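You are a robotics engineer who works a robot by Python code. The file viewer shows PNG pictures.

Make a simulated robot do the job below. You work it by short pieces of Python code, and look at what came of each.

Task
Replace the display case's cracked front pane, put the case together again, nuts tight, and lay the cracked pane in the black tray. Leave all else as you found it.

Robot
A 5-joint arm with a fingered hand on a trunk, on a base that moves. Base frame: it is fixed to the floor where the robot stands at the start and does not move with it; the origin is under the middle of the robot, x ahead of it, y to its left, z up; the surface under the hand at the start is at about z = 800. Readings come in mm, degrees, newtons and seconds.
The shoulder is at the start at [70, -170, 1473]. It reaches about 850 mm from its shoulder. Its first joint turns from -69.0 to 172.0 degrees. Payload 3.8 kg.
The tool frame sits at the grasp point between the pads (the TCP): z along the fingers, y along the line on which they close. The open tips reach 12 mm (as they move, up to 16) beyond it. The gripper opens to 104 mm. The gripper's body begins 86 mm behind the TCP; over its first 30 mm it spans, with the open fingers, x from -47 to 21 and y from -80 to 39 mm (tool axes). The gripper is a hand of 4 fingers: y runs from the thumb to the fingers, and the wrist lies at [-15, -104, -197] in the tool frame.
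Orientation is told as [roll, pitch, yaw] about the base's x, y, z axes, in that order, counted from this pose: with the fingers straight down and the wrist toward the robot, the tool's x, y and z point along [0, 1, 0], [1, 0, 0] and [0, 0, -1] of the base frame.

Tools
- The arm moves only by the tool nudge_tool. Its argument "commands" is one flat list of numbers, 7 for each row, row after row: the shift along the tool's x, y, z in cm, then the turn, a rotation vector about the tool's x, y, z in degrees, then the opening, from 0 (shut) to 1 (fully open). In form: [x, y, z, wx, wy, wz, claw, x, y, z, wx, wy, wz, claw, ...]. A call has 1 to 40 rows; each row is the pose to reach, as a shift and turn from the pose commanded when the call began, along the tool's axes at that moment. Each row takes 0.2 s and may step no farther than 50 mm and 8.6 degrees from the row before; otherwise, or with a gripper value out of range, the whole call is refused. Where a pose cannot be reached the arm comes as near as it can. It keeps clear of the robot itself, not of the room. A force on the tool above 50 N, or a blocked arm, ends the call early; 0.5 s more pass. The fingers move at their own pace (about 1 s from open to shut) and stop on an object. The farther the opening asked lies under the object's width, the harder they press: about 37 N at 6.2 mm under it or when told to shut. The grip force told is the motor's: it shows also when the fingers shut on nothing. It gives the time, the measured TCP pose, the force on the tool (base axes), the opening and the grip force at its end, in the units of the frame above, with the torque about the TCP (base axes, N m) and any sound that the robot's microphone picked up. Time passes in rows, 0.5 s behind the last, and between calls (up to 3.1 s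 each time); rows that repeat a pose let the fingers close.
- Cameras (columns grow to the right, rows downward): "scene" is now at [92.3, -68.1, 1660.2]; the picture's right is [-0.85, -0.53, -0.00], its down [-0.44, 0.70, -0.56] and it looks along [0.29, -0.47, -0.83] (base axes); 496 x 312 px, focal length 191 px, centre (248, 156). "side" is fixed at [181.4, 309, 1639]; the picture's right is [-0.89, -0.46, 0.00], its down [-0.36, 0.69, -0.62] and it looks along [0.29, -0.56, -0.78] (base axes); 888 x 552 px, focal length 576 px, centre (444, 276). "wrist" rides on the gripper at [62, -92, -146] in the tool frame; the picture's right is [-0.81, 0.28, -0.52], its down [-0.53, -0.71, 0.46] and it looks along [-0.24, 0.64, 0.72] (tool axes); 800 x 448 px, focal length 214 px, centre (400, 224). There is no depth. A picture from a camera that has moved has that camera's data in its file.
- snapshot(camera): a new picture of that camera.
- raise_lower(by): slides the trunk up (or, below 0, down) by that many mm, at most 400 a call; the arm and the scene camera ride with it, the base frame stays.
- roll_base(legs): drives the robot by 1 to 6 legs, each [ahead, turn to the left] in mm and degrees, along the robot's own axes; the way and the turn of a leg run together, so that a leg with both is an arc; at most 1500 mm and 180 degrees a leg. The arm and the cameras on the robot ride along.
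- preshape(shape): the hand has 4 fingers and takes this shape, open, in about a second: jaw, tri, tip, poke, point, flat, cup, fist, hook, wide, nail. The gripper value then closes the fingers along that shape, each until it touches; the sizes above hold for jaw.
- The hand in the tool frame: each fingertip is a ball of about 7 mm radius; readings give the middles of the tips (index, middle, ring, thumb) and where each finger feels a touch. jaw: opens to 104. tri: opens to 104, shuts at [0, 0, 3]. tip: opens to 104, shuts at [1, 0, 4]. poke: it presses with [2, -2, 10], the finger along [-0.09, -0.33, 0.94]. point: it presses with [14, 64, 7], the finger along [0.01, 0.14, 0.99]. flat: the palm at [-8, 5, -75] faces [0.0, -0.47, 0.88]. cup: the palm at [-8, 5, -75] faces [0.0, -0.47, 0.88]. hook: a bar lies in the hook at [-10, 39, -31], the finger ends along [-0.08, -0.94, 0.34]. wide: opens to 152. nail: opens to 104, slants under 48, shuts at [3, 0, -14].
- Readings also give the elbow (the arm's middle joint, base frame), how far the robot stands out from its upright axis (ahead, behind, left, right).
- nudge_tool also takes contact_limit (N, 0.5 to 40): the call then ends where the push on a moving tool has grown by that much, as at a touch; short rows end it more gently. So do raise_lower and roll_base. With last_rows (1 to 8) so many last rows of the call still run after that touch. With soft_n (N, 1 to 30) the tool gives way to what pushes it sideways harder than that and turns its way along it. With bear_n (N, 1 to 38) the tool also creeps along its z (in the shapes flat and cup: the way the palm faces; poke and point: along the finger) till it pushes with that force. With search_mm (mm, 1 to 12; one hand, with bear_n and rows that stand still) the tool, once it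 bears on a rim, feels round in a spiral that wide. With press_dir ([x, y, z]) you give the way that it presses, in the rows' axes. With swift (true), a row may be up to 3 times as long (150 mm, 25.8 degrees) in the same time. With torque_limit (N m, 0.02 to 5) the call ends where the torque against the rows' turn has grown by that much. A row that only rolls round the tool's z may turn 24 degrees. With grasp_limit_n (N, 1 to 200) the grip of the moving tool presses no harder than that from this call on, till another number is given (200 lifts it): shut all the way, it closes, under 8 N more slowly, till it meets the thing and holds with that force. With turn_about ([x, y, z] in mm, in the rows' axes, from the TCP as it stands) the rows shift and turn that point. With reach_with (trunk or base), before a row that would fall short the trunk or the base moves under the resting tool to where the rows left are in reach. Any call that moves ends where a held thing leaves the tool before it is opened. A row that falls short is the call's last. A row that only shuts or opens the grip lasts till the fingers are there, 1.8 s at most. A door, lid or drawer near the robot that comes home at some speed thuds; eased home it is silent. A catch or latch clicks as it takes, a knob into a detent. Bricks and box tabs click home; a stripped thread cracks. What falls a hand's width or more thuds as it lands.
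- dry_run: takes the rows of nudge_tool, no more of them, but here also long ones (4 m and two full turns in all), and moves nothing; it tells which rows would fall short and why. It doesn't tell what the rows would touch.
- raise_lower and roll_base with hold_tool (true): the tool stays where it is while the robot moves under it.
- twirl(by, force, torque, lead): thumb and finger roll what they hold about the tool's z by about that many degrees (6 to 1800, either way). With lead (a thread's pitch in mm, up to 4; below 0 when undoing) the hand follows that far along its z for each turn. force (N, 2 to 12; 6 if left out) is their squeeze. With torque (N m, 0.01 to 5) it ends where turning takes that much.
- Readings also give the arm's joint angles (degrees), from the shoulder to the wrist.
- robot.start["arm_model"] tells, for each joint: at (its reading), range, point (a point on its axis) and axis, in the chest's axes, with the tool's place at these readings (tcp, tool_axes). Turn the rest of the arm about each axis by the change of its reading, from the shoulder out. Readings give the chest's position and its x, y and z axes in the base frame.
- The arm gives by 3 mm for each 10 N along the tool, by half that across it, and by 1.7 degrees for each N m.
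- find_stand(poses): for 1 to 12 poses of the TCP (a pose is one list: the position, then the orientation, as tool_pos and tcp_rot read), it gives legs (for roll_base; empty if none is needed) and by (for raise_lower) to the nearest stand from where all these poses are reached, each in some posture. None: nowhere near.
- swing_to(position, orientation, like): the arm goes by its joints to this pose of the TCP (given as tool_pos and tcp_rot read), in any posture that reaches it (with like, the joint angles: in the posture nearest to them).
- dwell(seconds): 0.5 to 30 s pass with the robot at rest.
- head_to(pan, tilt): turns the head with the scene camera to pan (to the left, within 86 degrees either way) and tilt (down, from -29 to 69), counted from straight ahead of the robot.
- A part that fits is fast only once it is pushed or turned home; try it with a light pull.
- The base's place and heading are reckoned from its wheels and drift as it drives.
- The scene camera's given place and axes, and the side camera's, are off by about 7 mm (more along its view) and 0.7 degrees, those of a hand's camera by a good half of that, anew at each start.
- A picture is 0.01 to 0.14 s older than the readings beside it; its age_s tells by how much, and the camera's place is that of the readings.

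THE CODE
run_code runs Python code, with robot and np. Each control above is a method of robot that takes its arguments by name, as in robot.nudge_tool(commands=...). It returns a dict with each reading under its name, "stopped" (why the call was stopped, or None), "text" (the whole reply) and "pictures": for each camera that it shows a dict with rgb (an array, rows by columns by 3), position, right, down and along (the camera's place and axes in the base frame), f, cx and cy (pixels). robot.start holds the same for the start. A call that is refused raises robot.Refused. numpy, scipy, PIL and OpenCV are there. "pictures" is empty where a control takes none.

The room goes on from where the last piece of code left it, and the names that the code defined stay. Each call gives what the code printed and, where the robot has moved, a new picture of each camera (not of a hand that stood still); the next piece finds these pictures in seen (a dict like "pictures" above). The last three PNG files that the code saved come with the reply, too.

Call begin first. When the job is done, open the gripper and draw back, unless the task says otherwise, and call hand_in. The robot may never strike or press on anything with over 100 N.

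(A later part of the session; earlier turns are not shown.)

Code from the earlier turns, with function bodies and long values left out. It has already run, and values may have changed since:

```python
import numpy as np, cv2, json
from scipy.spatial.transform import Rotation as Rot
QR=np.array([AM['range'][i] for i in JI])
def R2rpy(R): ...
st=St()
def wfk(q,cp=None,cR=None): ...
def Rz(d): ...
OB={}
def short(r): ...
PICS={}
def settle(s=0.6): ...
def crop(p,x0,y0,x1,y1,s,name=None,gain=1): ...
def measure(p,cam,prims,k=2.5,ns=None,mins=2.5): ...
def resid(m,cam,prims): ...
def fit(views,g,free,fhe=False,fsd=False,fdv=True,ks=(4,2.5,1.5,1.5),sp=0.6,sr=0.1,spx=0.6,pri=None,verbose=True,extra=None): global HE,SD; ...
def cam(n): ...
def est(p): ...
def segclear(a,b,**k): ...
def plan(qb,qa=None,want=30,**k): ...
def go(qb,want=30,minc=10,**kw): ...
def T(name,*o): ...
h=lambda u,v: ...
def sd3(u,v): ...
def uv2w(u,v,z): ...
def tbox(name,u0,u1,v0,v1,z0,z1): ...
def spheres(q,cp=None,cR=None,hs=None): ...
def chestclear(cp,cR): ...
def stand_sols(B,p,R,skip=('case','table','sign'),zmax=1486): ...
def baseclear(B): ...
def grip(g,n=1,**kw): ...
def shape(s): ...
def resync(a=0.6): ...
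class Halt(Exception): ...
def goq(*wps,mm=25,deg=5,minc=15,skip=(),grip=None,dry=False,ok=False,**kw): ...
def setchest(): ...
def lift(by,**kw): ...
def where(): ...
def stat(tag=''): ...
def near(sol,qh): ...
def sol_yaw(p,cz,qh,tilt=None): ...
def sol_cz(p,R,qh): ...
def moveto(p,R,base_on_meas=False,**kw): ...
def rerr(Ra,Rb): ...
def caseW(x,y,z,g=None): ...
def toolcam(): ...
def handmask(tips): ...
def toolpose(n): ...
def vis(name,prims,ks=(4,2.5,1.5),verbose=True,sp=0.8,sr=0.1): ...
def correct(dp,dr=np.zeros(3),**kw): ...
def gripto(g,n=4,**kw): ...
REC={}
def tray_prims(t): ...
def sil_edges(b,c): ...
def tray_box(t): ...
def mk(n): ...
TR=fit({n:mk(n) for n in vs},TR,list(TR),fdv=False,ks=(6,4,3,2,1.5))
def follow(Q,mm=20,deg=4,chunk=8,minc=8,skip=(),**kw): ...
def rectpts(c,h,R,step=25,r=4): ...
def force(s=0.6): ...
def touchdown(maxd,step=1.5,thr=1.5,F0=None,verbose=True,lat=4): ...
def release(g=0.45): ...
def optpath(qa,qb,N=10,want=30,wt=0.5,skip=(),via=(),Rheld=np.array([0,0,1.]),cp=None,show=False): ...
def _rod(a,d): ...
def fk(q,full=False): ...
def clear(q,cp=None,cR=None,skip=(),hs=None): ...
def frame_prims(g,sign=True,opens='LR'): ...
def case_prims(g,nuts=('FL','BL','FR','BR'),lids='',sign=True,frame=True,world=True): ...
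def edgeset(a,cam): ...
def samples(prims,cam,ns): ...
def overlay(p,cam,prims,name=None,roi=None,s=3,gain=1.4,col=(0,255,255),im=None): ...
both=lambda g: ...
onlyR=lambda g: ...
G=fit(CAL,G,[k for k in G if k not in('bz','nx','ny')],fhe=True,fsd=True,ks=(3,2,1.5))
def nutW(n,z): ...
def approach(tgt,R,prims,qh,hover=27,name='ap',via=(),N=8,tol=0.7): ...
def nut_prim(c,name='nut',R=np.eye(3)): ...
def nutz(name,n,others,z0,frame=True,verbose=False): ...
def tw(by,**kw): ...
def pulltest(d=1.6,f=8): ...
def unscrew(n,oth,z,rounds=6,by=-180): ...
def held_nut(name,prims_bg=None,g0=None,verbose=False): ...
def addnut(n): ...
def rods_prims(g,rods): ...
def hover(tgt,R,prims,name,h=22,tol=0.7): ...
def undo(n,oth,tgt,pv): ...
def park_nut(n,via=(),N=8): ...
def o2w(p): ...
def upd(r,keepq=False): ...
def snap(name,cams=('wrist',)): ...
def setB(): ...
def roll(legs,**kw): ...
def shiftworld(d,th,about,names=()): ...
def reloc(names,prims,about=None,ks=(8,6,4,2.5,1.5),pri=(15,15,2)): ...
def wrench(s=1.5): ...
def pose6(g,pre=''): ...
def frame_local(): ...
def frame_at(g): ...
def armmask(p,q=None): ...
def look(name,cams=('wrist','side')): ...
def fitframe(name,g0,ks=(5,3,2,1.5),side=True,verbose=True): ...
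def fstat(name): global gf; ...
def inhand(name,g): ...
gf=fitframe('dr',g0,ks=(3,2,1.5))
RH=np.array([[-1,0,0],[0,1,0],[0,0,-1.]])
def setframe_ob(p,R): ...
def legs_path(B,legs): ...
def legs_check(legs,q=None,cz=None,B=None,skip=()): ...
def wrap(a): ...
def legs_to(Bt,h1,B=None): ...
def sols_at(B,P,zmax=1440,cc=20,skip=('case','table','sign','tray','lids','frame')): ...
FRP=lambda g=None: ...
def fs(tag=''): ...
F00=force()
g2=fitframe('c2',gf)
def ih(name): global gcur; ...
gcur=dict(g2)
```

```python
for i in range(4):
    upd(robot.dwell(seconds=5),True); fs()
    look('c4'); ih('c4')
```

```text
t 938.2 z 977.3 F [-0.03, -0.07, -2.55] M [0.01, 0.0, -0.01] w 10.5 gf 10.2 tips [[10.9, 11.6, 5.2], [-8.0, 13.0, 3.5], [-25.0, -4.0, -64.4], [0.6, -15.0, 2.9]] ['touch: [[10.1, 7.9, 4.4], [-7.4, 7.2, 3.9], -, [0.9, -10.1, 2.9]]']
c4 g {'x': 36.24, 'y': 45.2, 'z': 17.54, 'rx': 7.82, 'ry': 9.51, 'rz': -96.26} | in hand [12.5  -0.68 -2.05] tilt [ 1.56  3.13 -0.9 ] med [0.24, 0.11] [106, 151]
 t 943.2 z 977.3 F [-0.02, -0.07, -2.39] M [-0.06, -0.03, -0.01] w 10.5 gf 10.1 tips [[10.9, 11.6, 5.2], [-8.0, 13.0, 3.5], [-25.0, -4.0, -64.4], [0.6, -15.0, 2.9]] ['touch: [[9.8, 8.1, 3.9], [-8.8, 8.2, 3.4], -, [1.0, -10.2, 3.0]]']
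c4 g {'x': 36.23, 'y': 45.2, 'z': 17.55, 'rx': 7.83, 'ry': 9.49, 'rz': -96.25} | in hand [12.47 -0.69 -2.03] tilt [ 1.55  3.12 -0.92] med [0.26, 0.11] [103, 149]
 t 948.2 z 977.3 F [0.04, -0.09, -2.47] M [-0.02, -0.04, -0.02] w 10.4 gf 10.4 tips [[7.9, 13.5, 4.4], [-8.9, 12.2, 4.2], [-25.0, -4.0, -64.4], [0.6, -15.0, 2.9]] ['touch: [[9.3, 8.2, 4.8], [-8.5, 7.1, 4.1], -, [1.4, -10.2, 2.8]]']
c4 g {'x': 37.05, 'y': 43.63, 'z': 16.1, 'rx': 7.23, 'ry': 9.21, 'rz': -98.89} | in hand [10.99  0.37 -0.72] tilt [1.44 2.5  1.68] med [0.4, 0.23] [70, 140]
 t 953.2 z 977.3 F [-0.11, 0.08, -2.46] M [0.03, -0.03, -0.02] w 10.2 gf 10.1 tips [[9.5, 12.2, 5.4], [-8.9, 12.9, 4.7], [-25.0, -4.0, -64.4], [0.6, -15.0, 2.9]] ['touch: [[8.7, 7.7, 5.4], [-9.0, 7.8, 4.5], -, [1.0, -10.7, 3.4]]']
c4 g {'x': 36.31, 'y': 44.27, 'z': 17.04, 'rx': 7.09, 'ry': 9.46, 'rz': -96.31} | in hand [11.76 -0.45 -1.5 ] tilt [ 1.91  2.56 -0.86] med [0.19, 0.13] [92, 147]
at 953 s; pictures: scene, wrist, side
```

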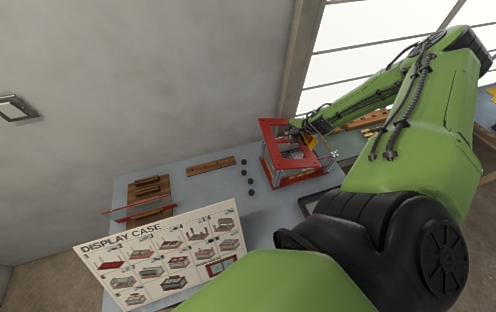

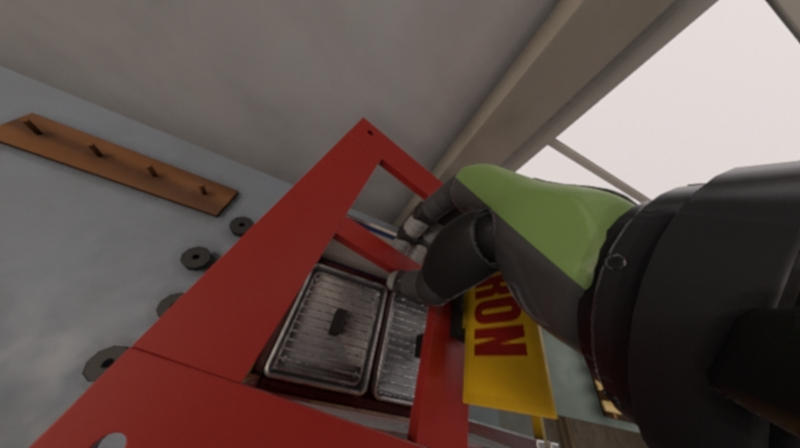

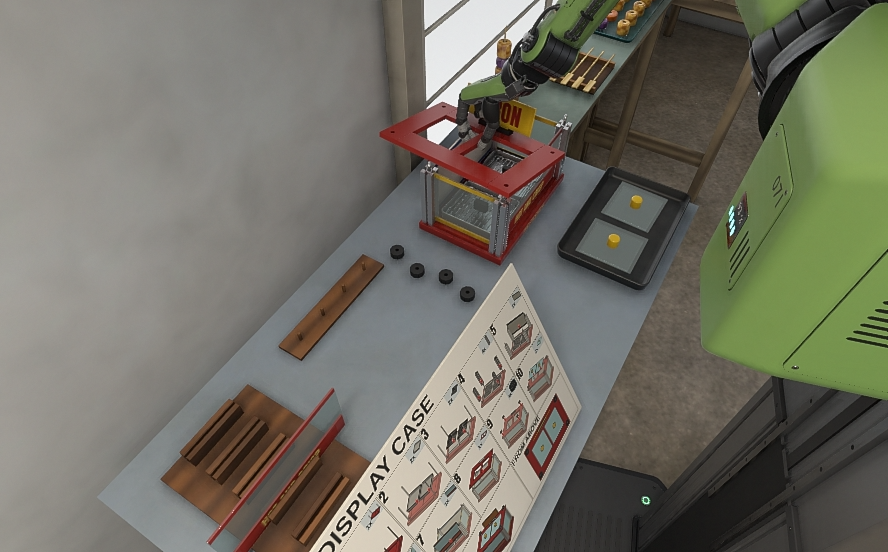

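```python
def series(n,dt=0.5,side=False):
    global gcur
    out=[]
    for i in range(n):
        upd(robot.dwell(seconds=dt),True); look('s',('wrist',))
        g=fitframe('s',gcur,ks=(8,5,3,2),side=False,verbose=False); gcur=g; p,R=inhand('s',g)
        r=st.r; print(r['time_s'],p,np.degrees(Rot.from_matrix(R@RH.T).as_rotvec()),'med %.2f n %d'%(np.median(np.abs(st.E['s_wrist'])),len(st.E['s_wrist'])),'gf',r['grasp_force'],'w',r['width'],[t for t in r['fingertips'] if t[2]>-30])
series(24)
```

```text
953.8 [12.11 -0.02 -2.47] [ 2.77  2.69 -0.62] med 0.19 n 115 gf 10.1 w 10.1 [[9.5, 12.2, 5.4], [-7.8, 13.2, 4.7], [0.6, -15.0, 2.9]]
954.3 [12.05  0.32 -3.41] [ 3.11  2.33 -0.7 ] med 0.23 n 120 gf 10.3 w 10.1 [[9.5, 12.2, 5.4], [-7.8, 13.2, 4.7], [0.6, -15.0, 2.9]]
954.8 [12.07  0.23 -3.24] [ 3.04  2.36 -0.67] med 0.19 n 116 gf 10.0 w 10.1 [[9.5, 12.2, 5.4], [-7.8, 13.2, 4.7], [0.6, -15.0, 2.9]]
955.3 [12.06  0.23 -3.25] [ 3.05  2.38 -0.67] med 0.17 n 118 gf 10.5 w 10.1 [[9.5, 12.2, 5.4], [-7.8, 13.2, 4.7], [0.6, -15.0, 2.9]]
955.8 [12.06  0.25 -3.27] [ 3.06  2.35 -0.68] med 0.18 n 116 gf 10.6 w 10.1 [[9.5, 12.2, 5.4], [-7.8, 13.2, 4.7], [0.6, -15.0, 2.9]]
956.4 [12.06  0.25 -3.24] [ 3.05  2.39 -0.68] med 0.18 n 116 gf 9.7 w 10.1 [[9.5, 12.2, 5.4], [-7.8, 13.2, 4.7], [0.6, -15.0, 2.9]]
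956.9 [12.06  0.23 -3.18] [ 3.03  2.4  -0.68] med 0.18 n 117 gf 10.1 w 10.1 [[9.5, 12.2, 5.4], [-7.8, 13.2, 4.7], [0.6, -15.0, 2.9]]
957.4 [12.06  0.23 -3.27] [ 3.05  2.37 -0.67] med 0.18 n 119 gf 10.0 w 10.1 [[9.5, 12.2, 5.4], [-7.8, 13.2, 4.7], [0.6, -15.0, 2.9]]
957.9 [12.06  0.22 -3.23] [ 3.03  2.37 -0.68] med 0.17 n 116 gf 10.3 w 10.1 [[9.5, 12.2, 5.4], [-7.8, 13.2, 4.7], [0.6, -15.0, 2.9]]
958.4 [12.07  0.2  -3.2 ] [ 3.01  2.37 -0.67] med 0.18 n 116 gf 10.1 w 10.1 [[9.5, 12.2, 5.4], [-7.8, 13.2, 4.7], [0.6, -15.0, 2.9]]
958.9 [12.06  0.16 -3.17] [ 3.    2.38 -0.66] med 0.16 n 117 gf 10.0 w 10.1 [[9.5, 12.2, 5.4], [-7.8, 13.2, 4.7], [0.6, -15.0, 2.9]]
959.4 [12.06  0.26 -3.27] [ 3.06  2.36 -0.69] med 0.19 n 118 gf 9.7 w 10.1 [[9.5, 12.2, 5.4], [-7.8, 13.2, 4.7], [0.6, -15.0, 2.9]]
959.9 [12.06  0.3  -3.33] [ 3.1   2.37 -0.69] med 0.21 n 118 gf 10.0 w 10.1 [[9.5, 12.2, 5.4], [-7.8, 13.2, 4.7], [0.6, -15.0, 2.9]]
960.4 [12.07  0.21 -3.21] [ 3.02  2.37 -0.67] med 0.16 n 117 gf 10.0 w 10.1 [[9.5, 12.2, 5.4], [-7.8, 13.2, 4.7], [0.6, -15.0, 2.9]]
960.9 [12.05  0.32 -3.4 ] [ 3.13  2.35 -0.7 ] med 0.20 n 119 gf 9.5 w 10.1 [[9.5, 12.2, 5.4], [-7.8, 13.2, 4.7], [0.6, -15.0, 2.9]]
961.5 [12.07  0.18 -3.12] [ 3.    2.41 -0.67] med 0.18 n 117 gf 9.9 w 10.1 [[9.5, 12.2, 5.4], [-7.8, 13.2, 4.7], [0.6, -15.0, 2.9]]
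962.0 [12.06  0.27 -3.3 ] [ 3.07  2.37 -0.69] med 0.19 n 119 gf 9.8 w 10.1 [[9.5, 12.2, 5.4], [-7.8, 13.2, 4.7], [0.6, -15.0, 2.9]]
962.5 [12.06  0.26 -3.29] [ 3.07  2.36 -0.69] med 0.19 n 117 gf 10.2 w 10.1 [[9.5, 12.2, 5.4], [-7.8, 13.2, 4.7], [0.6, -15.0, 2.9]]
963.0 [12.06  0.25 -3.24] [ 3.05  2.38 -0.68] med 0.19 n 118 gf 9.8 w 10.1 [[9.5, 12.2, 5.4], [-7.8, 13.2, 4.7], [0.6, -15.0, 2.9]]
963.5 [12.07  0.21 -3.15] [ 3.01  2.4  -0.67] med 0.19 n 117 gf 10.0 w 10.1 [[9.5, 12.2, 5.4], [-7.8, 13.2, 4.7], [0.6, -15.0, 2.9]]
964.0 [12.07  0.22 -3.18] [ 3.02  2.39 -0.68] med 0.18 n 119 gf 10.4 w 10.1 [[9.5, 12.2, 5.4], [-7.8, 13.2, 4.7], [0.6, -15.0, 2.9]]
964.5 [12.05  0.26 -3.32] [ 3.07  2.34 -0.69] med 0.18 n 118 gf 10.2 w 10.1 [[9.5, 12.2, 5.4], [-7.8, 13.2, 4.7], [0.6, -15.0, 2.9]]
965.0 [12.07  0.15 -3.12] [ 2.98  2.37 -0.67] med 0.15 n 117 gf 10.3 w 10.1 [[9.5, 12.2, 5.4], [-7.8, 13.2, 4.7], [0.6, -15.0, 2.9]]
965.5 [12.08  0.17 -3.15] [ 2.99  2.37 -0.67] med 0.16 n 118 gf 9.9 w 10.1 [[9.5, 12.2, 5.4], [-7.8, 13.2, 4.7], [0.6, -15.0, 2.9]]
at 966 s; pictures: scene, wrist, side
```

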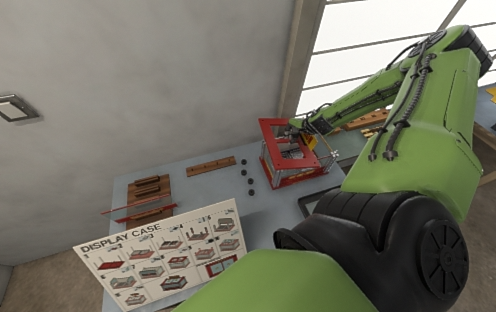

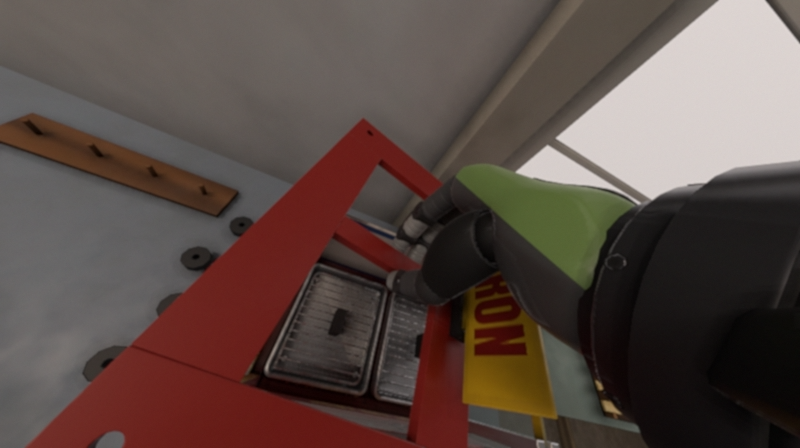

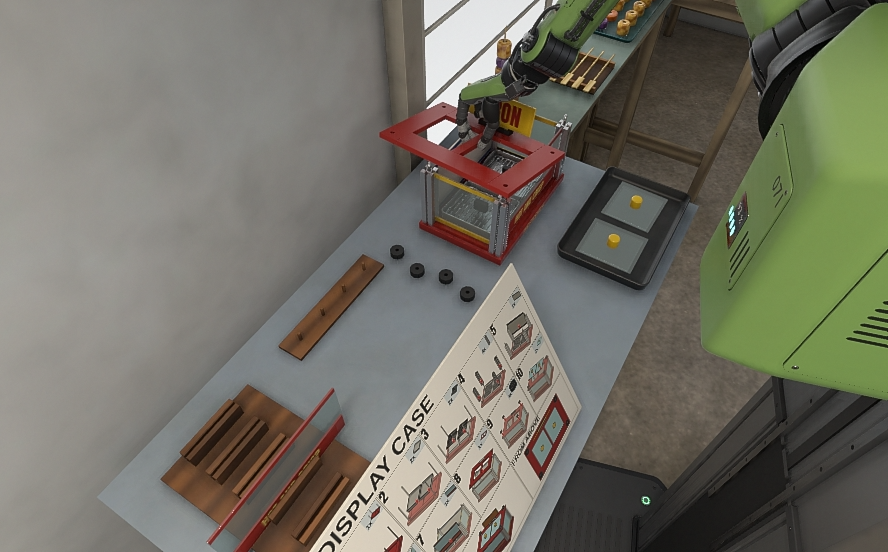

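```python
look('c5'); PIH,RIH=ih('c5')
def tool_for(pf,Rf,ihp=None):
    pi,Ri=ihp or (PIH,RIH); R=Rf@Ri.T; return pf-R@pi,R
def held_at(p,R,ihp=None):
    pi,Ri=ihp or (PIH,RIH); return p+R@pi,R@Ri
FPTS=np.array([[x,y,-10] for x in np.linspace(-91.5,91.5,7) for y in np.linspace(-141.4,141.4,11)]+[[75,y,64] for y in (-75,0,75)])
def ptsclear(P,skip=()):
    best=(1e9,'')
    for k,(c,h,R) in OB.items():
        if k in skip: continue
        d=np.abs((P-c)@R)-h; dd=np.sqrt((np.maximum(d,0)**2).sum(1))+np.minimum(d.max(1),0)
        if dd.min()<best[0]: best=(float(dd.min()),k)
    return best
print(OB['case'])
OB.pop('frame'); OB.pop('sign')
pf0,Rf0=held_at(*wfk(st.q)); print(pf0,R2rpy(Rf0@RH), np.degrees(Rot.from_matrix(Rf0).as_euler('zyx')))
yaw0=np.degrees(np.arctan2(Rf0[1,0],Rf0[0,0])); print(yaw0)
WP=[]; q=st.q.copy(); zc=1008
pc=caseW(0,0,zc)
seq=[(pf0*[1,1,0]+[0,0,zc],Rf0)]
for s in np.linspace(0,1,11):
    y=yaw0+(G['yaw']-yaw0)*s; a=min(1,s*2.0)
    seq.append(((1-a)*(pf0*[1,1,0]+[0,0,zc])+a*pc,Rz(y)))
for pf_,Rf_ in seq:
    p,R=tool_for(pf_,Rf_); cz,q=sol_cz(p,R,q); cp=np.array([st.B[0],st.B[1],cz])
    P=pf_+FPTS@Rf_.T
    WP.append((p,R,cz,q)); print(np.round(p,0),np.round(R2rpy(R),1),'cz %.0f'%cz,np.round(q,1),'arm %.0f %s %s'%clear(q,cp),'frame minz %.0f'%P[:,2].min(),'%.0f %s'%ptsclear(P),'chest %.0f'%chestclear(cp,Rz(st.B[2])))
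print(QR)
```

```text
c5 g {'x': 36.37, 'y': 45.0, 'z': 17.09, 'rx': 6.78, 'ry': 9.61, 'rz': -96.59} | in hand [12.19 -0.57 -1.66] tilt [ 2.18  2.42 -0.58] med [0.22, 0.11] [105, 150]
(array([ 485.91, -496.92,  890.5 ]), array([ 92. , 142. ,  87.5]), array([[ 1.  ,  0.07,  0.  ],
       [-0.07,  1.  ,  0.  ],
       [ 0.  ,  0.  ,  1.  ]]))
[ 523.35 -451.78  979.27] [  9.93   2.97 -10.58] [-100.93    1.06   10.31]
-101.09591976348092
[ 521. -464. 1005.] [  7.5   0.9 -11.5] cz 1408 [-57.2 108.9  99.9 -19.2 133.6] arm 13 case hand1 frame minz 975 1 case chest 147
[ 521. -464. 1007.] [ -2.4  -2.2 -11.6] cz 1418 [-63.3 116.9 103.9 -33.4 136.9] arm 16 case hand2 frame minz 998 20 case chest 152
[ 516. -473. 1007.] [-2.4 -2.2 -1.9] cz 1409 [-55.7 106.6 102.7 -24.7 117.6] arm 16 case hand2 frame minz 998 20 case chest 148
[ 511. -482. 1007.] [-2.4 -2.2  7.7] cz 1412 [-52.1 100.3  99.  -14.5 103.3] arm 16 case hand2 frame minz 998 20 case chest 149
[ 505. -490. 1007.] [-2.4 -2.2 17.4] cz 1416 [-50.7  97.1  94.3  -3.6  92.5] arm 16 case hand2 frame minz 998 20 case chest 151
[ 499. -498. 1007.] [-2.4 -2.2 27.1] cz 1417 [-50.5  96.1  89.3   7.5  84. ] arm 16 case hand2 frame minz 998 20 case chest 151
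[ 494. -506. 1007.] [-2.4 -2.2 36.8] cz 1413 [-51.1  96.5  84.4  18.4  76.8] arm 16 case hand2 frame minz 998 20 case chest 150
[ 495. -505. 1007.] [-2.4 -2.2 46.5] cz 1398 [-51.7  99.1  80.7  28.   71.7] arm 16 case hand2 frame minz 998 20 case chest 143
[ 496. -503. 1007.] [-2.4 -2.2 56.2] cz 1382 [-52.4 102.2  77.1  37.4  66.7] arm 16 case hand2 frame minz 998 20 case chest 136
[ 497. -501. 1007.] [-2.4 -2.2 65.9] cz 1364 [-53.3 105.4  73.5  46.5  61.7] arm 16 case hand2 frame minz 998 20 case chest 128
[ 498. -499. 1007.] [-2.4 -2.2 75.6] cz 1346 [-54.5 108.9  69.9  55.2  56.5] arm 16 case hand2 frame minz 998 20 case chest 120
[ 498. -497. 1007.] [-2.4 -2.2 85.3] cz 1328 [-56.  112.4  66.3  63.3  50.9] arm 16 case hand2 frame minz 998 20 case chest 113
[[ -66.  170.]
 [ -23.  147.]
 [   2.  144.]
 [-115.  115.]
 [-172.  172.]]
at 966 s; pictures: none, as the robot has not moved
```

```python
def slowto(p,R,mm=6,deg=1.5):
    cz,q=sol_cz(p,R,st.q); d=cz-st.cz
    if d>0.25: lift(d)
    if np.abs(q-st.q).max()>0.01: goq(q,minc=-1e3,mm=mm,deg=deg)
    if d<-0.25: lift(d)
def okgrip():
    r=st.r; 
    if r['width']<6 or r['width']>16 or r['stopped']: raise Halt('grip changed %s'%r['width'])
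lift(15); fs(); okgrip(); lift(18); fs(); okgrip()
slowto(*WP[2][:2]); fs(); okgrip()
gcur=None
def gfrom(pf,Rf):
    R=Rf@Rz(G['yaw']).T; p=pf-caseW(0,0,G['zt']); e=np.degrees(Rot.from_matrix(R).as_rotvec())
    g=dict(x=p[0],y=p[1],z=p[2],rx=e[0],ry=e[1],rz=e[2]); assert np.allclose(pose6(g)[1],R,atol=1e-6); return g
def see(name):
    global gcur
    look(name); gcur=gfrom(*held_at(*toolpose(name+'_wrist'))); return ih(name)
see('c6')
```

```text
t 966.5 z 989.6 F [0.6, 0.6, -2.1] M [-0.04, -0.01, -0.01] w 10.8 gf 9.9 tips [[9.5, 12.2, 5.4], [-7.4, 12.4, 4.1], [-25.0, -4.0, -64.4], [1.1, -15.9, 2.5]] ['touch: [[8.6, 7.5, 4.6], [-7.5, 6.6, 4.3], -, [1.0, -10.6, 3.2]]']
 t 967.4 z 1009.5 F [0.0, 0.1, -2.6] M [0.01, -0.01, 0.0] w 10.8 gf 10.2 tips [[9.5, 12.2, 5.4], [-9.0, 12.7, 3.8], [-25.0, -4.0, -64.4], [1.1, -15.9, 2.5]] ['touch: [[8.9, 7.2, 5.5], [-8.0, 7.0, 4.3], -, [0.7, -10.7, 3.2]]']
 t 971.0 z 1006.9 F [-1.1, -0.1, -3.1] M [0.0, -0.03, 0.02] w 10.8 gf 10.3 tips [[9.5, 12.2, 5.4], [-9.0, 12.7, 3.8], [-25.0, -4.0, -64.4], [0.5, -16.1, 2.6]] ['touch: [[8.9, 7.1, 4.3], [-9.1, 8.0, 4.6], -, [-0.1, -10.9, 3.6]]']
c6 g {'x': 28.29, 'y': 36.76, 'z': 46.28, 'rx': 1.79, 'ry': 2.0, 'rz': -85.65} | in hand [11.67 -2.28 -2.8 ] tilt [ 2.47  4.6  -2.37] med [0.2, 0.14] [103, 152]
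at 971 s; pictures: scene, wrist, side
```

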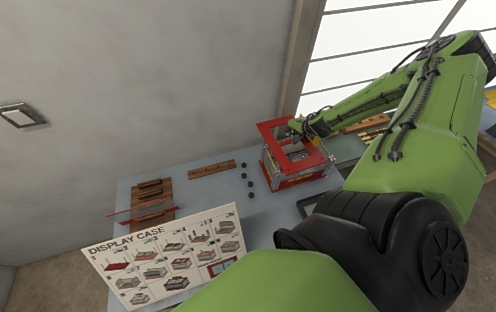

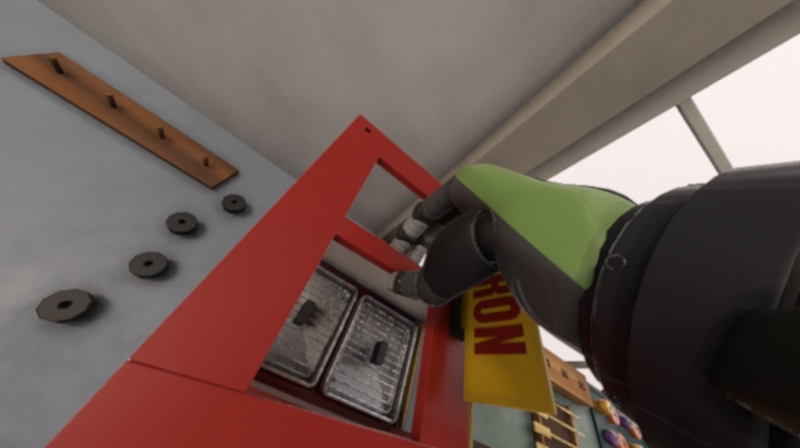

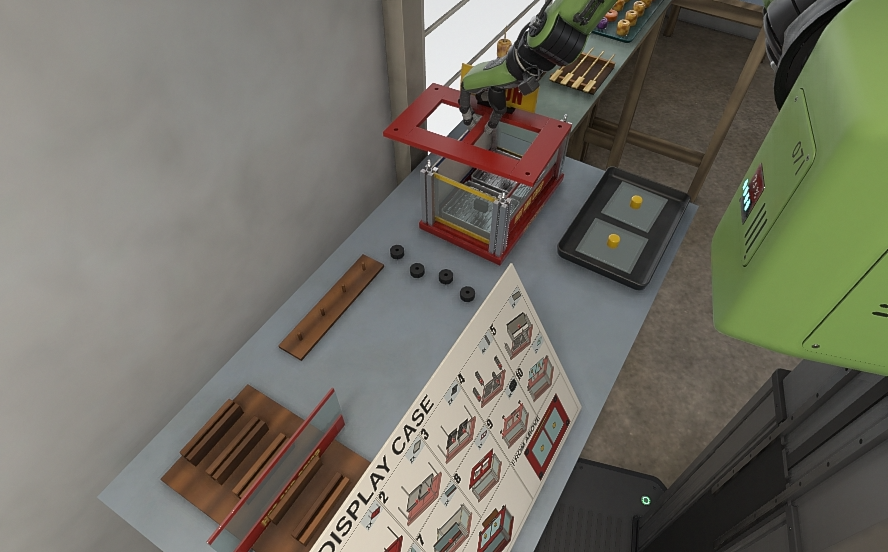

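```python
for i in (4,6):
    slowto(*WP[i][:2]); fs(); okgrip(); p_,R_=see('c7')
    t=np.degrees(Rot.from_matrix(R_@RH.T).as_rotvec())
    if np.abs(t).max()>7: raise Halt('tilt')
```

```text
t 975.6 z 1006.3 F [0.1, -0.1, -1.5] M [0.0, 0.02, 0.02] w 10.7 gf 10.1 tips [[9.5, 12.2, 5.4], [-8.4, 13.0, 3.6], [-25.0, -4.0, -64.4], [1.2, -15.5, 3.4]] ['touch: [[8.3, 7.2, 3.8], [-9.5, 7.0, 3.5], -, [0.7, -11.0, 2.9]]']
c7 g {'x': 13.19, 'y': 17.76, 'z': 46.27, 'rx': 0.98, 'ry': 1.02, 'rz': -67.26} | in hand [12.22 -2.31 -2.5 ] tilt [ 1.98  3.8  -1.31] med [0.18, 0.18] [103, 149]
 t 979.6 z 1006.5 F [0.5, -0.1, -1.5] M [0.03, 0.0, 0.05] w 10.7 gf 9.8 tips [[9.5, 12.2, 5.4], [-8.4, 13.0, 3.6], [-25.0, -4.0, -64.4], [1.2, -15.5, 3.4]] ['touch: [[8.7, 7.0, 3.7], [-8.5, 8.6, 3.8], -, [0.4, -10.8, 2.3]]']
c7 g {'x': -1.98, 'y': -0.49, 'z': 45.64, 'rx': 0.76, 'ry': 1.74, 'rz': -47.8} | in hand [12.24 -2.14 -2.58] tilt [ 2.22  4.25 -1.45] med [0.15, 0.2] [104, 155]
at 980 s; pictures: scene, wrist, side
```

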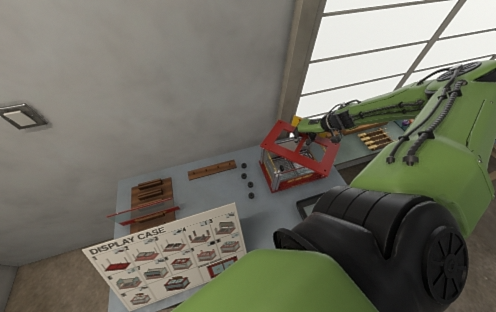

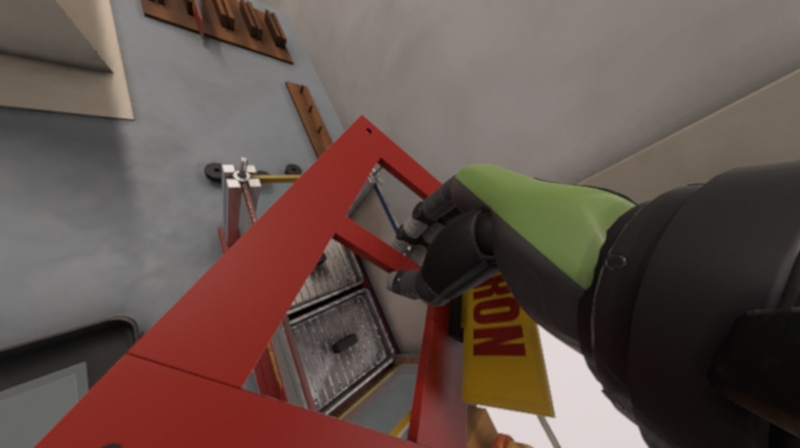

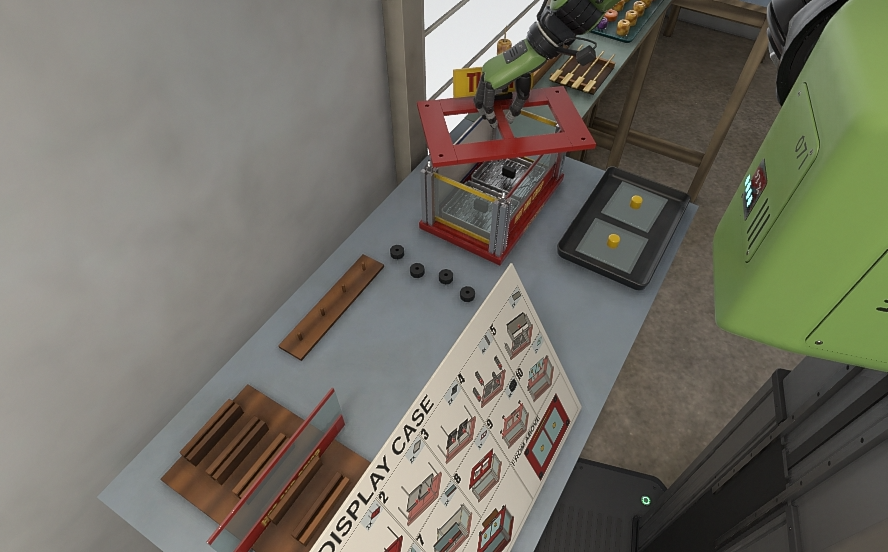

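```python
for i in (7,8,9,10,11):
    slowto(*WP[i][:2]); fs(); okgrip()
    if i in (8,11):
        p_,R_=see('c8_%d'%i)
        t=np.degrees(Rot.from_matrix(R_@RH.T).as_rotvec())
        if np.abs(t).max()>7: raise Halt('tilt')
crop(PICS['c7_wrist'],190,130,330,260,7,'a.png')
```

```text
t 982.3 z 1007.8 F [0.1, -0.6, -2.7] M [-0.02, 0.01, -0.03] w 10.7 gf 9.7 tips [[9.5, 12.2, 5.4], [-8.4, 13.0, 3.6], [-25.0, -4.0, -64.4], [1.2, -15.5, 3.4]] ['touch: [[8.7, 6.9, 3.2], [-8.9, 7.9, 3.9], -, [1.3, -10.5, 2.9]]']
 t 984.9 z 1005.9 F [-0.2, 0.7, -2.0] M [0.03, 0.03, 0.01] w 10.7 gf 10.4 tips [[9.5, 12.2, 5.4], [-8.4, 13.0, 3.6], [-25.0, -4.0, -64.4], [1.2, -15.5, 3.4]] ['touch: [[8.7, 7.2, 4.3], [-9.2, 7.9, 4.1], -, [0.7, -11.2, 2.7]]']
c8_8 g {'x': -2.35, 'y': -0.27, 'z': 45.51, 'rx': 0.41, 'ry': 2.2, 'rz': -28.64} | in hand [12.25 -1.52 -2.41] tilt [ 2.5   4.64 -1.35] med [0.22, 0.21] [101, 155]
 t 987.4 z 1006.4 F [-0.2, 0.2, -2.6] M [-0.01, -0.01, -0.01] w 10.7 gf 9.8 tips [[9.5, 12.2, 5.4], [-8.4, 13.0, 3.6], [-25.0, -4.0, -64.4], [1.2, -15.5, 3.4]] ['touch: [[9.2, 7.1, 4.0], [-8.6, 7.2, 3.5], -, [0.8, -11.1, 3.5]]']
 t 990.2 z 1006.4 F [-0.9, 0.1, -3.4] M [-0.01, 0.03, -0.04] w 10.9 gf 10.1 tips [[8.4, 12.0, 3.8], [-8.6, 11.9, 5.0], [-25.0, -4.0, -64.4], [0.1, -15.1, 3.0]] ['touch: [[8.1, 7.0, 4.5], [-9.2, 7.1, 4.1], -, [0.9, -10.8, 3.1]]']
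 t 992.9 z 1005.8 F [0.2, 0.4, -2.1] M [-0.02, -0.01, -0.03] w 10.9 gf 10.0 tips [[8.4, 12.0, 3.8], [-8.1, 13.6, 3.7], [-25.0, -4.0, -64.4], [0.1, -15.1, 3.0]] ['touch: [[7.9, 7.3, 4.5], [-7.9, 7.9, 3.8], -, [0.0, -11.1, 3.1]]']
c8_11 g {'x': -1.36, 'y': 0.52, 'z': 44.95, 'rx': -0.47, 'ry': 4.08, 'rz': 1.2} | in hand [11.36 -2.09 -3.25] tilt [ 3.01  6.56 -2.05] med [0.22, 0.2] [102, 127]
at 993 s; pictures: scene, wrist, side, a.png
```

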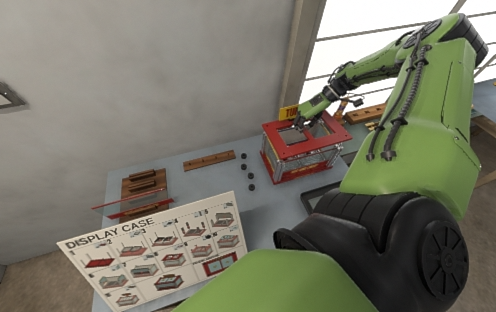

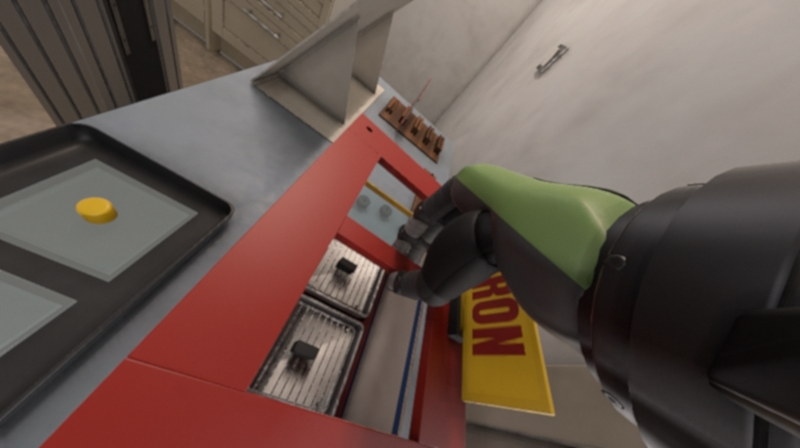

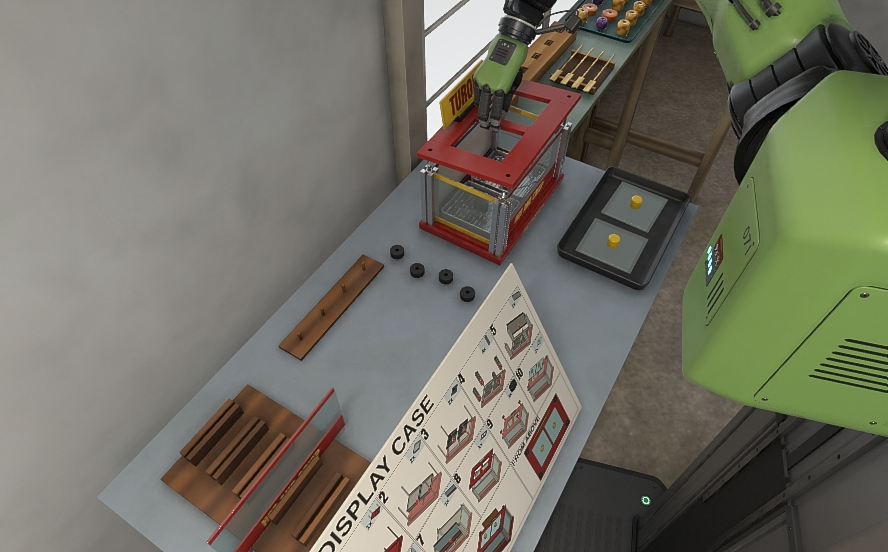

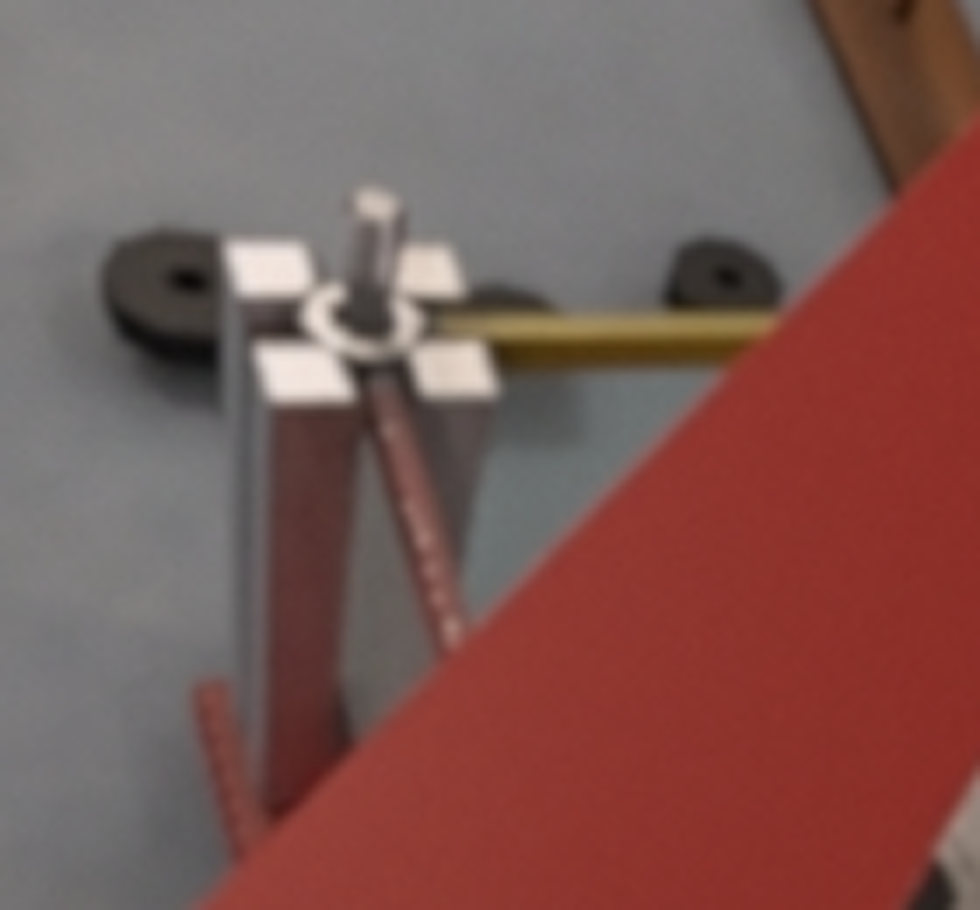

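```python
PIH,RIH=p_,R_
ptray=uv2w(TR['u'],TR['v'],837.2); print(ptray)
slowto(*tool_for(caseW(0,0,1010),Rz(G['yaw']))); fs(); okgrip()
p_,R_=see('c9'); PIH,RIH=p_,R_
pfn,Rfn=held_at(*toolpose('c9_wrist')); print(pfn)
hd=np.array([np.cos(np.radians(st.B[2])),np.sin(np.radians(st.B[2]))]); d=(ptray-pfn)[:2]@hd; print('drive',d,'lateral',(ptray-pfn)[:2]@[-hd[1],hd[0]])
print(legs_check([[d,0]]))
Bn=np.array([*(st.B[:2]+d*hd),st.B[2]]); cp=np.array([Bn[0],Bn[1],st.cz-173]); print(st.cz-173, clear(st.q,cp,Rz(Bn[2]),skip=('tray','lids')),chestclear(cp,Rz(Bn[2])))
```

```text
[ 227.23 -553.41  837.2 ]
 t 994.8 z 1006.0 F [-0.6, 0.8, -1.8] M [0.01, 0.0, -0.05] w 10.9 gf 9.9 tips [[8.4, 12.0, 3.8], [-10.3, 12.3, 4.6], [-25.0, -4.0, -64.4], [0.3, -15.0, 2.6]] ['touch: [[7.3, 6.6, 3.8], [-9.2, 6.6, 4.5], -, [1.4, -11.6, 3.8]]']
c9 g {'x': -3.43, 'y': 2.81, 'z': 45.17, 'rx': 0.59, 'ry': -0.22, 'rz': -2.95} | in hand [11.78 -0.1  -2.94] tilt [2.87 6.27 0.62] med [0.24, 0.17] [110, 130]
[ 482.24 -493.9  1007.05]
drive -261.86589801307645 lateral 0.9859011878898494
legs [[-261.9, 0.0]] end [-267.8, -160.0, 13.4] arm 17 case hand2 base 168 chest 133
(16.605550509838736, 168, np.float64(132.94791851363854))
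1169.7396093975758 (18.605550509838736, 'table', 'hand2') 234.183751648161
at 995 s; pictures: scene, wrist, side
```

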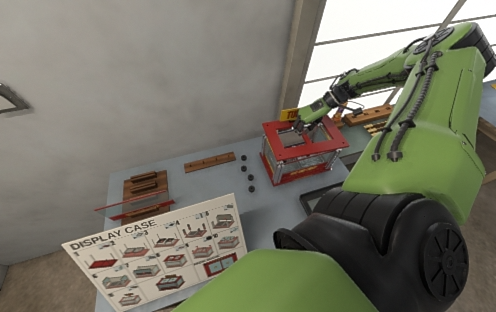

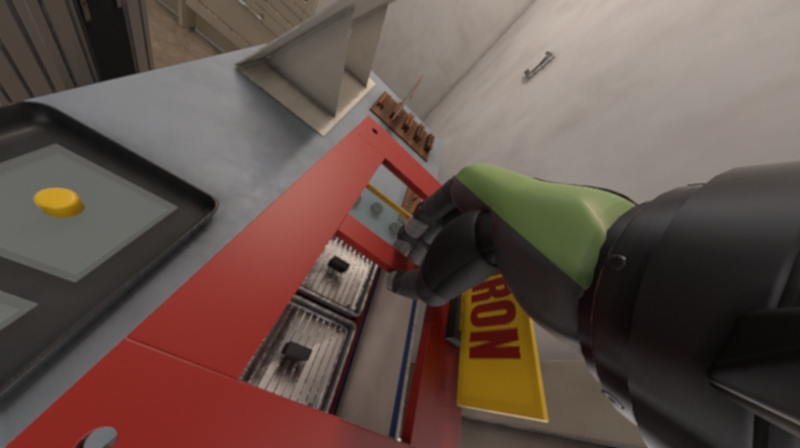

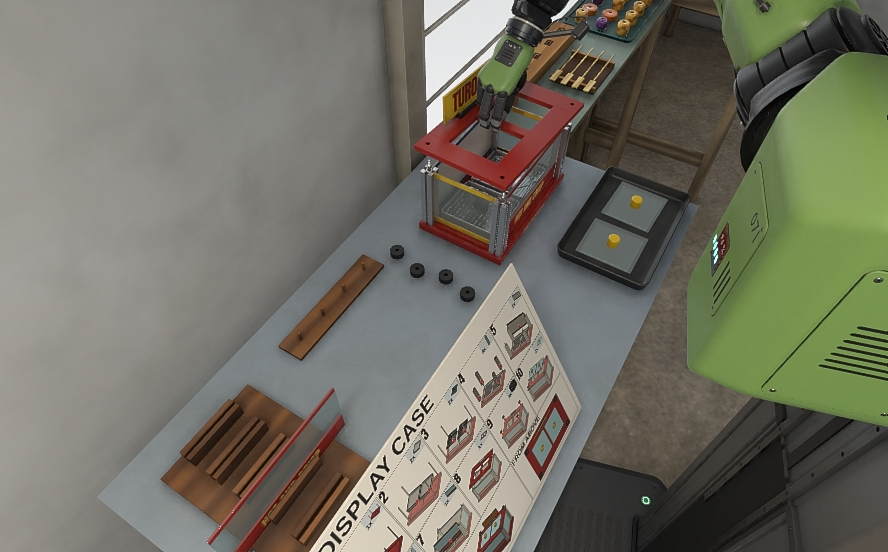

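```python
lift(4)
roll([[d,0]],contact_limit=12); fs(); okgrip()
lift(-60,contact_limit=8); fs(); okgrip()
lift(-70,contact_limit=8); fs(); okgrip()
p_,R_=see('c10')
pfn,Rfn=held_at(*toolpose('c10_wrist'),(p_,R_)); print(pfn,ptray)
```

```text
base [-268.05, -158.58, 13.43] odo [-268.4, -151.4, 12.7] clear 299
 t 1002.2 z 1010.4 F [-0.13, -0.05, -2.36] M [0.03, 0.0, -0.02] w 10.1 gf 10.0 tips [[9.7, 12.2, 5.2], [-9.6, 13.2, 4.2], [-25.0, -4.0, -64.4], [0.3, -16.4, 2.1]] ['touch: [[9.0, 7.4, 4.5], [-8.8, 7.4, 3.7], -, [1.1, -10.5, 2.3]]']
 t 1006.6 z 949.0 F [-0.3, 0.5, -2.8] M [-0.02, -0.03, 0.01] w 10.7 gf 9.9 tips [[9.9, 10.6, 3.5], [-9.3, 11.5, 3.6], [-25.0, -4.0, -64.4], [0.8, -16.5, 3.0]] ['touch: [[8.6, 6.8, 3.4], [-8.9, 6.9, 3.6], -, [1.3, -11.6, 2.9]]']
 t 1011.4 z 879.4 F [-1.2, -0.3, -2.8] M [0.01, 0.0, -0.03] w 10.7 gf 10.4 tips [[9.9, 10.6, 3.5], [-9.3, 11.5, 3.6], [-25.0, -4.0, -64.4], [0.8, -16.5, 3.0]] ['touch: [[8.9, 7.2, 3.8], [-8.7, 7.2, 4.3], -, [0.8, -10.4, 3.2]]']
c10 g {'x': -257.79, 'y': -56.67, 'z': -80.86, 'rx': 0.74, 'ry': -0.24, 'rz': -0.46} | in hand [11.8  -2.48 -3.24] tilt [ 2.82  6.17 -1.75] med [0.19, 0.24] [103, 128]
[ 227.88 -553.38  881.02] [ 227.23 -553.41  837.2 ]
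at 1011 s; pictures: scene, wrist, side
```

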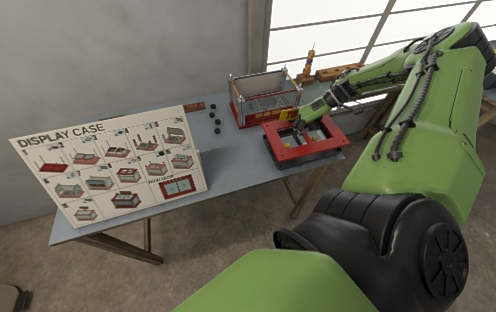

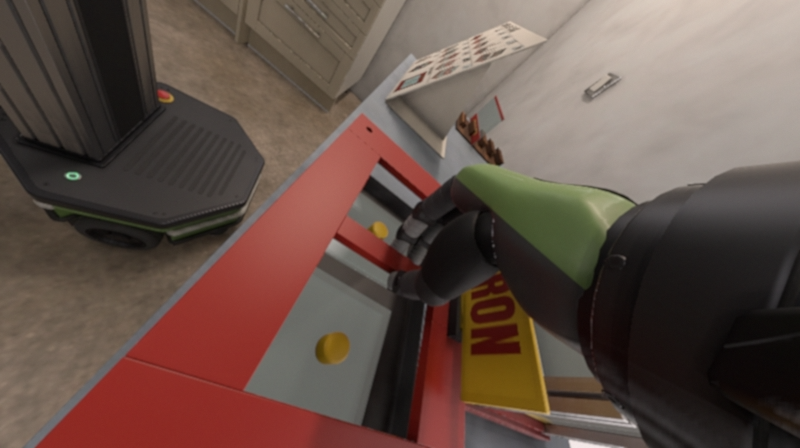

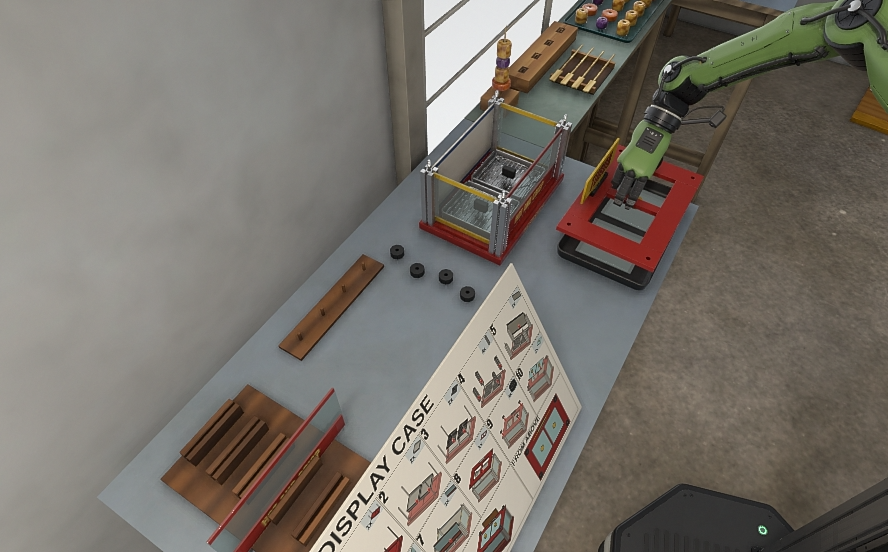

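```python
F0=force(); print(F0)
lift(-36,contact_limit=4); fs(); okgrip()
d_,F_=touchdown(14,1.5,2.4,F0)
fs(); p_,R_=see('c11')
```

```text
[-0.36  0.24 -2.64]
 t 1014.8 z 842.3 F [-0.4, 0.4, -1.9] M [-0.04, 0.01, 0.02] w 10.6 gf 10.0 tips [[8.7, 11.6, 4.1], [-8.1, 12.3, 4.1], [-25.0, -4.0, -64.4], [0.8, -16.5, 3.0]] ['touch: [[7.7, 6.3, 3.9], [-8.4, 6.9, 4.2], -, [0.9, -11.6, 2.3]]']
touchdown [(1.5, np.float64(842.1), [0.5, -0.3, 0.2]), (3.0, np.float64(840.5), [0.4, -0.3, 0.2]), (4.5, np.float64(839.1), [0.3, -0.3, -0.1]), (6.0, np.float64(836.8), [0.6, -0.3, 0.2]), (7.5, np.float64(837.7), [0.5, -0.5, -0.1]), (9.0, np.float64(834.3), [0.0, -0.3, 1.1]), (10.5, np.float64(834.0), [0.9, 0.4, 2.7])]
 t 1023.5 z 834.0 F [0.54, 0.63, 0.06] M [-0.02, -0.02, -0.02] w 10.3 gf 9.9 tips [[9.0, 12.0, 4.4], [-7.8, 12.9, 3.8], [-25.0, -4.0, -64.4], [0.3, -15.2, 2.5]] ['touch: [[8.8, 8.7, 3.9], [-7.6, 8.3, 2.8], -, [1.2, -9.9, 3.0]]']
c11 g {'x': -257.36, 'y': -56.52, 'z': -127.13, 'rx': -0.06, 'ry': 0.3, 'rz': -1.42} | in hand [11.69 -1.48 -2.98] tilt [ 3.64  6.64 -0.97] med [0.21, 0.2] [100, 124]
at 1024 s; pictures: scene, wrist, side
```

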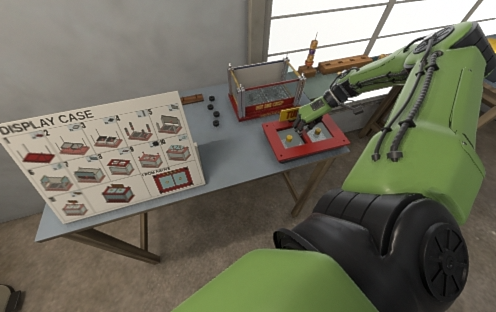

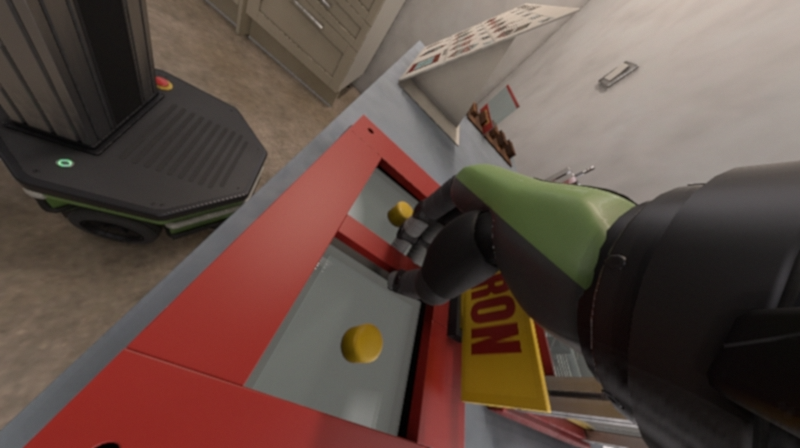

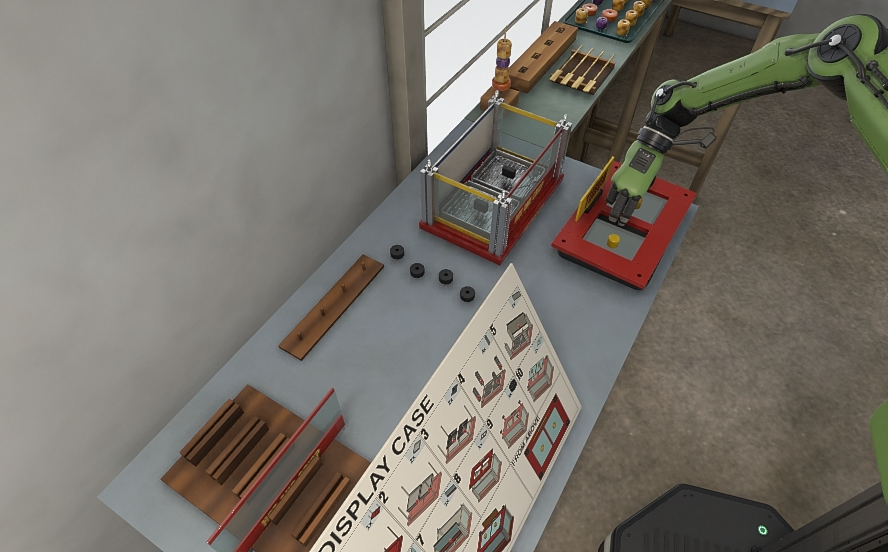

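```python
REC['frame_tray']=dict(B=st.B.copy(),q=st.q.copy(),cz=st.cz,g=dict(gcur))
release(0.36); fs()
lift(25,contact_limit=4); fs()
lift(75,contact_limit=6); settle(); fs()
look('c12'); gtray=fitframe('c12',gcur); 
def frame_pose(g):
    p,R=pose6(g); return caseW(0,0,G['zt'])+p,R@Rz(G['yaw'])
setframe_ob(*frame_pose(gtray))
crop(PICS['c12_side'],400,80,720,320,4,'a.png')
```

```text
t 1026.2 z 833.0 F [0.4, 0.03, -0.1] M [0.01, 0.01, 0.01] w 35.4 gf 0.2 tips [[9.4, 25.2, 4.2], [-8.0, 25.4, 3.8], [-24.7, -6.6, -56.3], [0.2, -27.2, 2.5]] []
 t 1028.3 z 858.5 F [0.5, 0.2, 0.5] M [-0.01, -0.01, 0.03] w 35.4 gf 0.0 tips [[9.4, 25.2, 4.2], [-8.0, 25.4, 3.8], [-24.7, -6.6, -56.3], [0.2, -27.2, 2.5]] []
 t 1034.1 z 933.1 F [0.14, -0.33, 0.2] M [0.02, 0.01, -0.02] w 35.4 gf 0.1 tips [[9.4, 25.2, 4.2], [-8.0, 25.4, 3.8], [-24.7, -6.6, -56.3], [0.2, -27.2, 2.5]] []
x=-257.44(0.16) y=-56.14(0.38) z=-126.72(0.38) rx=-0.02(0.09) ry=0.09(0.16) rz=-1.40(0.07)
   c12_wrist 145 / 146 med 0.23 [0.38, 0.55, -0.29, -0.04, -0.03, -0.1]
   c12_side 134 / 137 med 0.20
at 1034 s; pictures: scene, wrist, side, a.png
```

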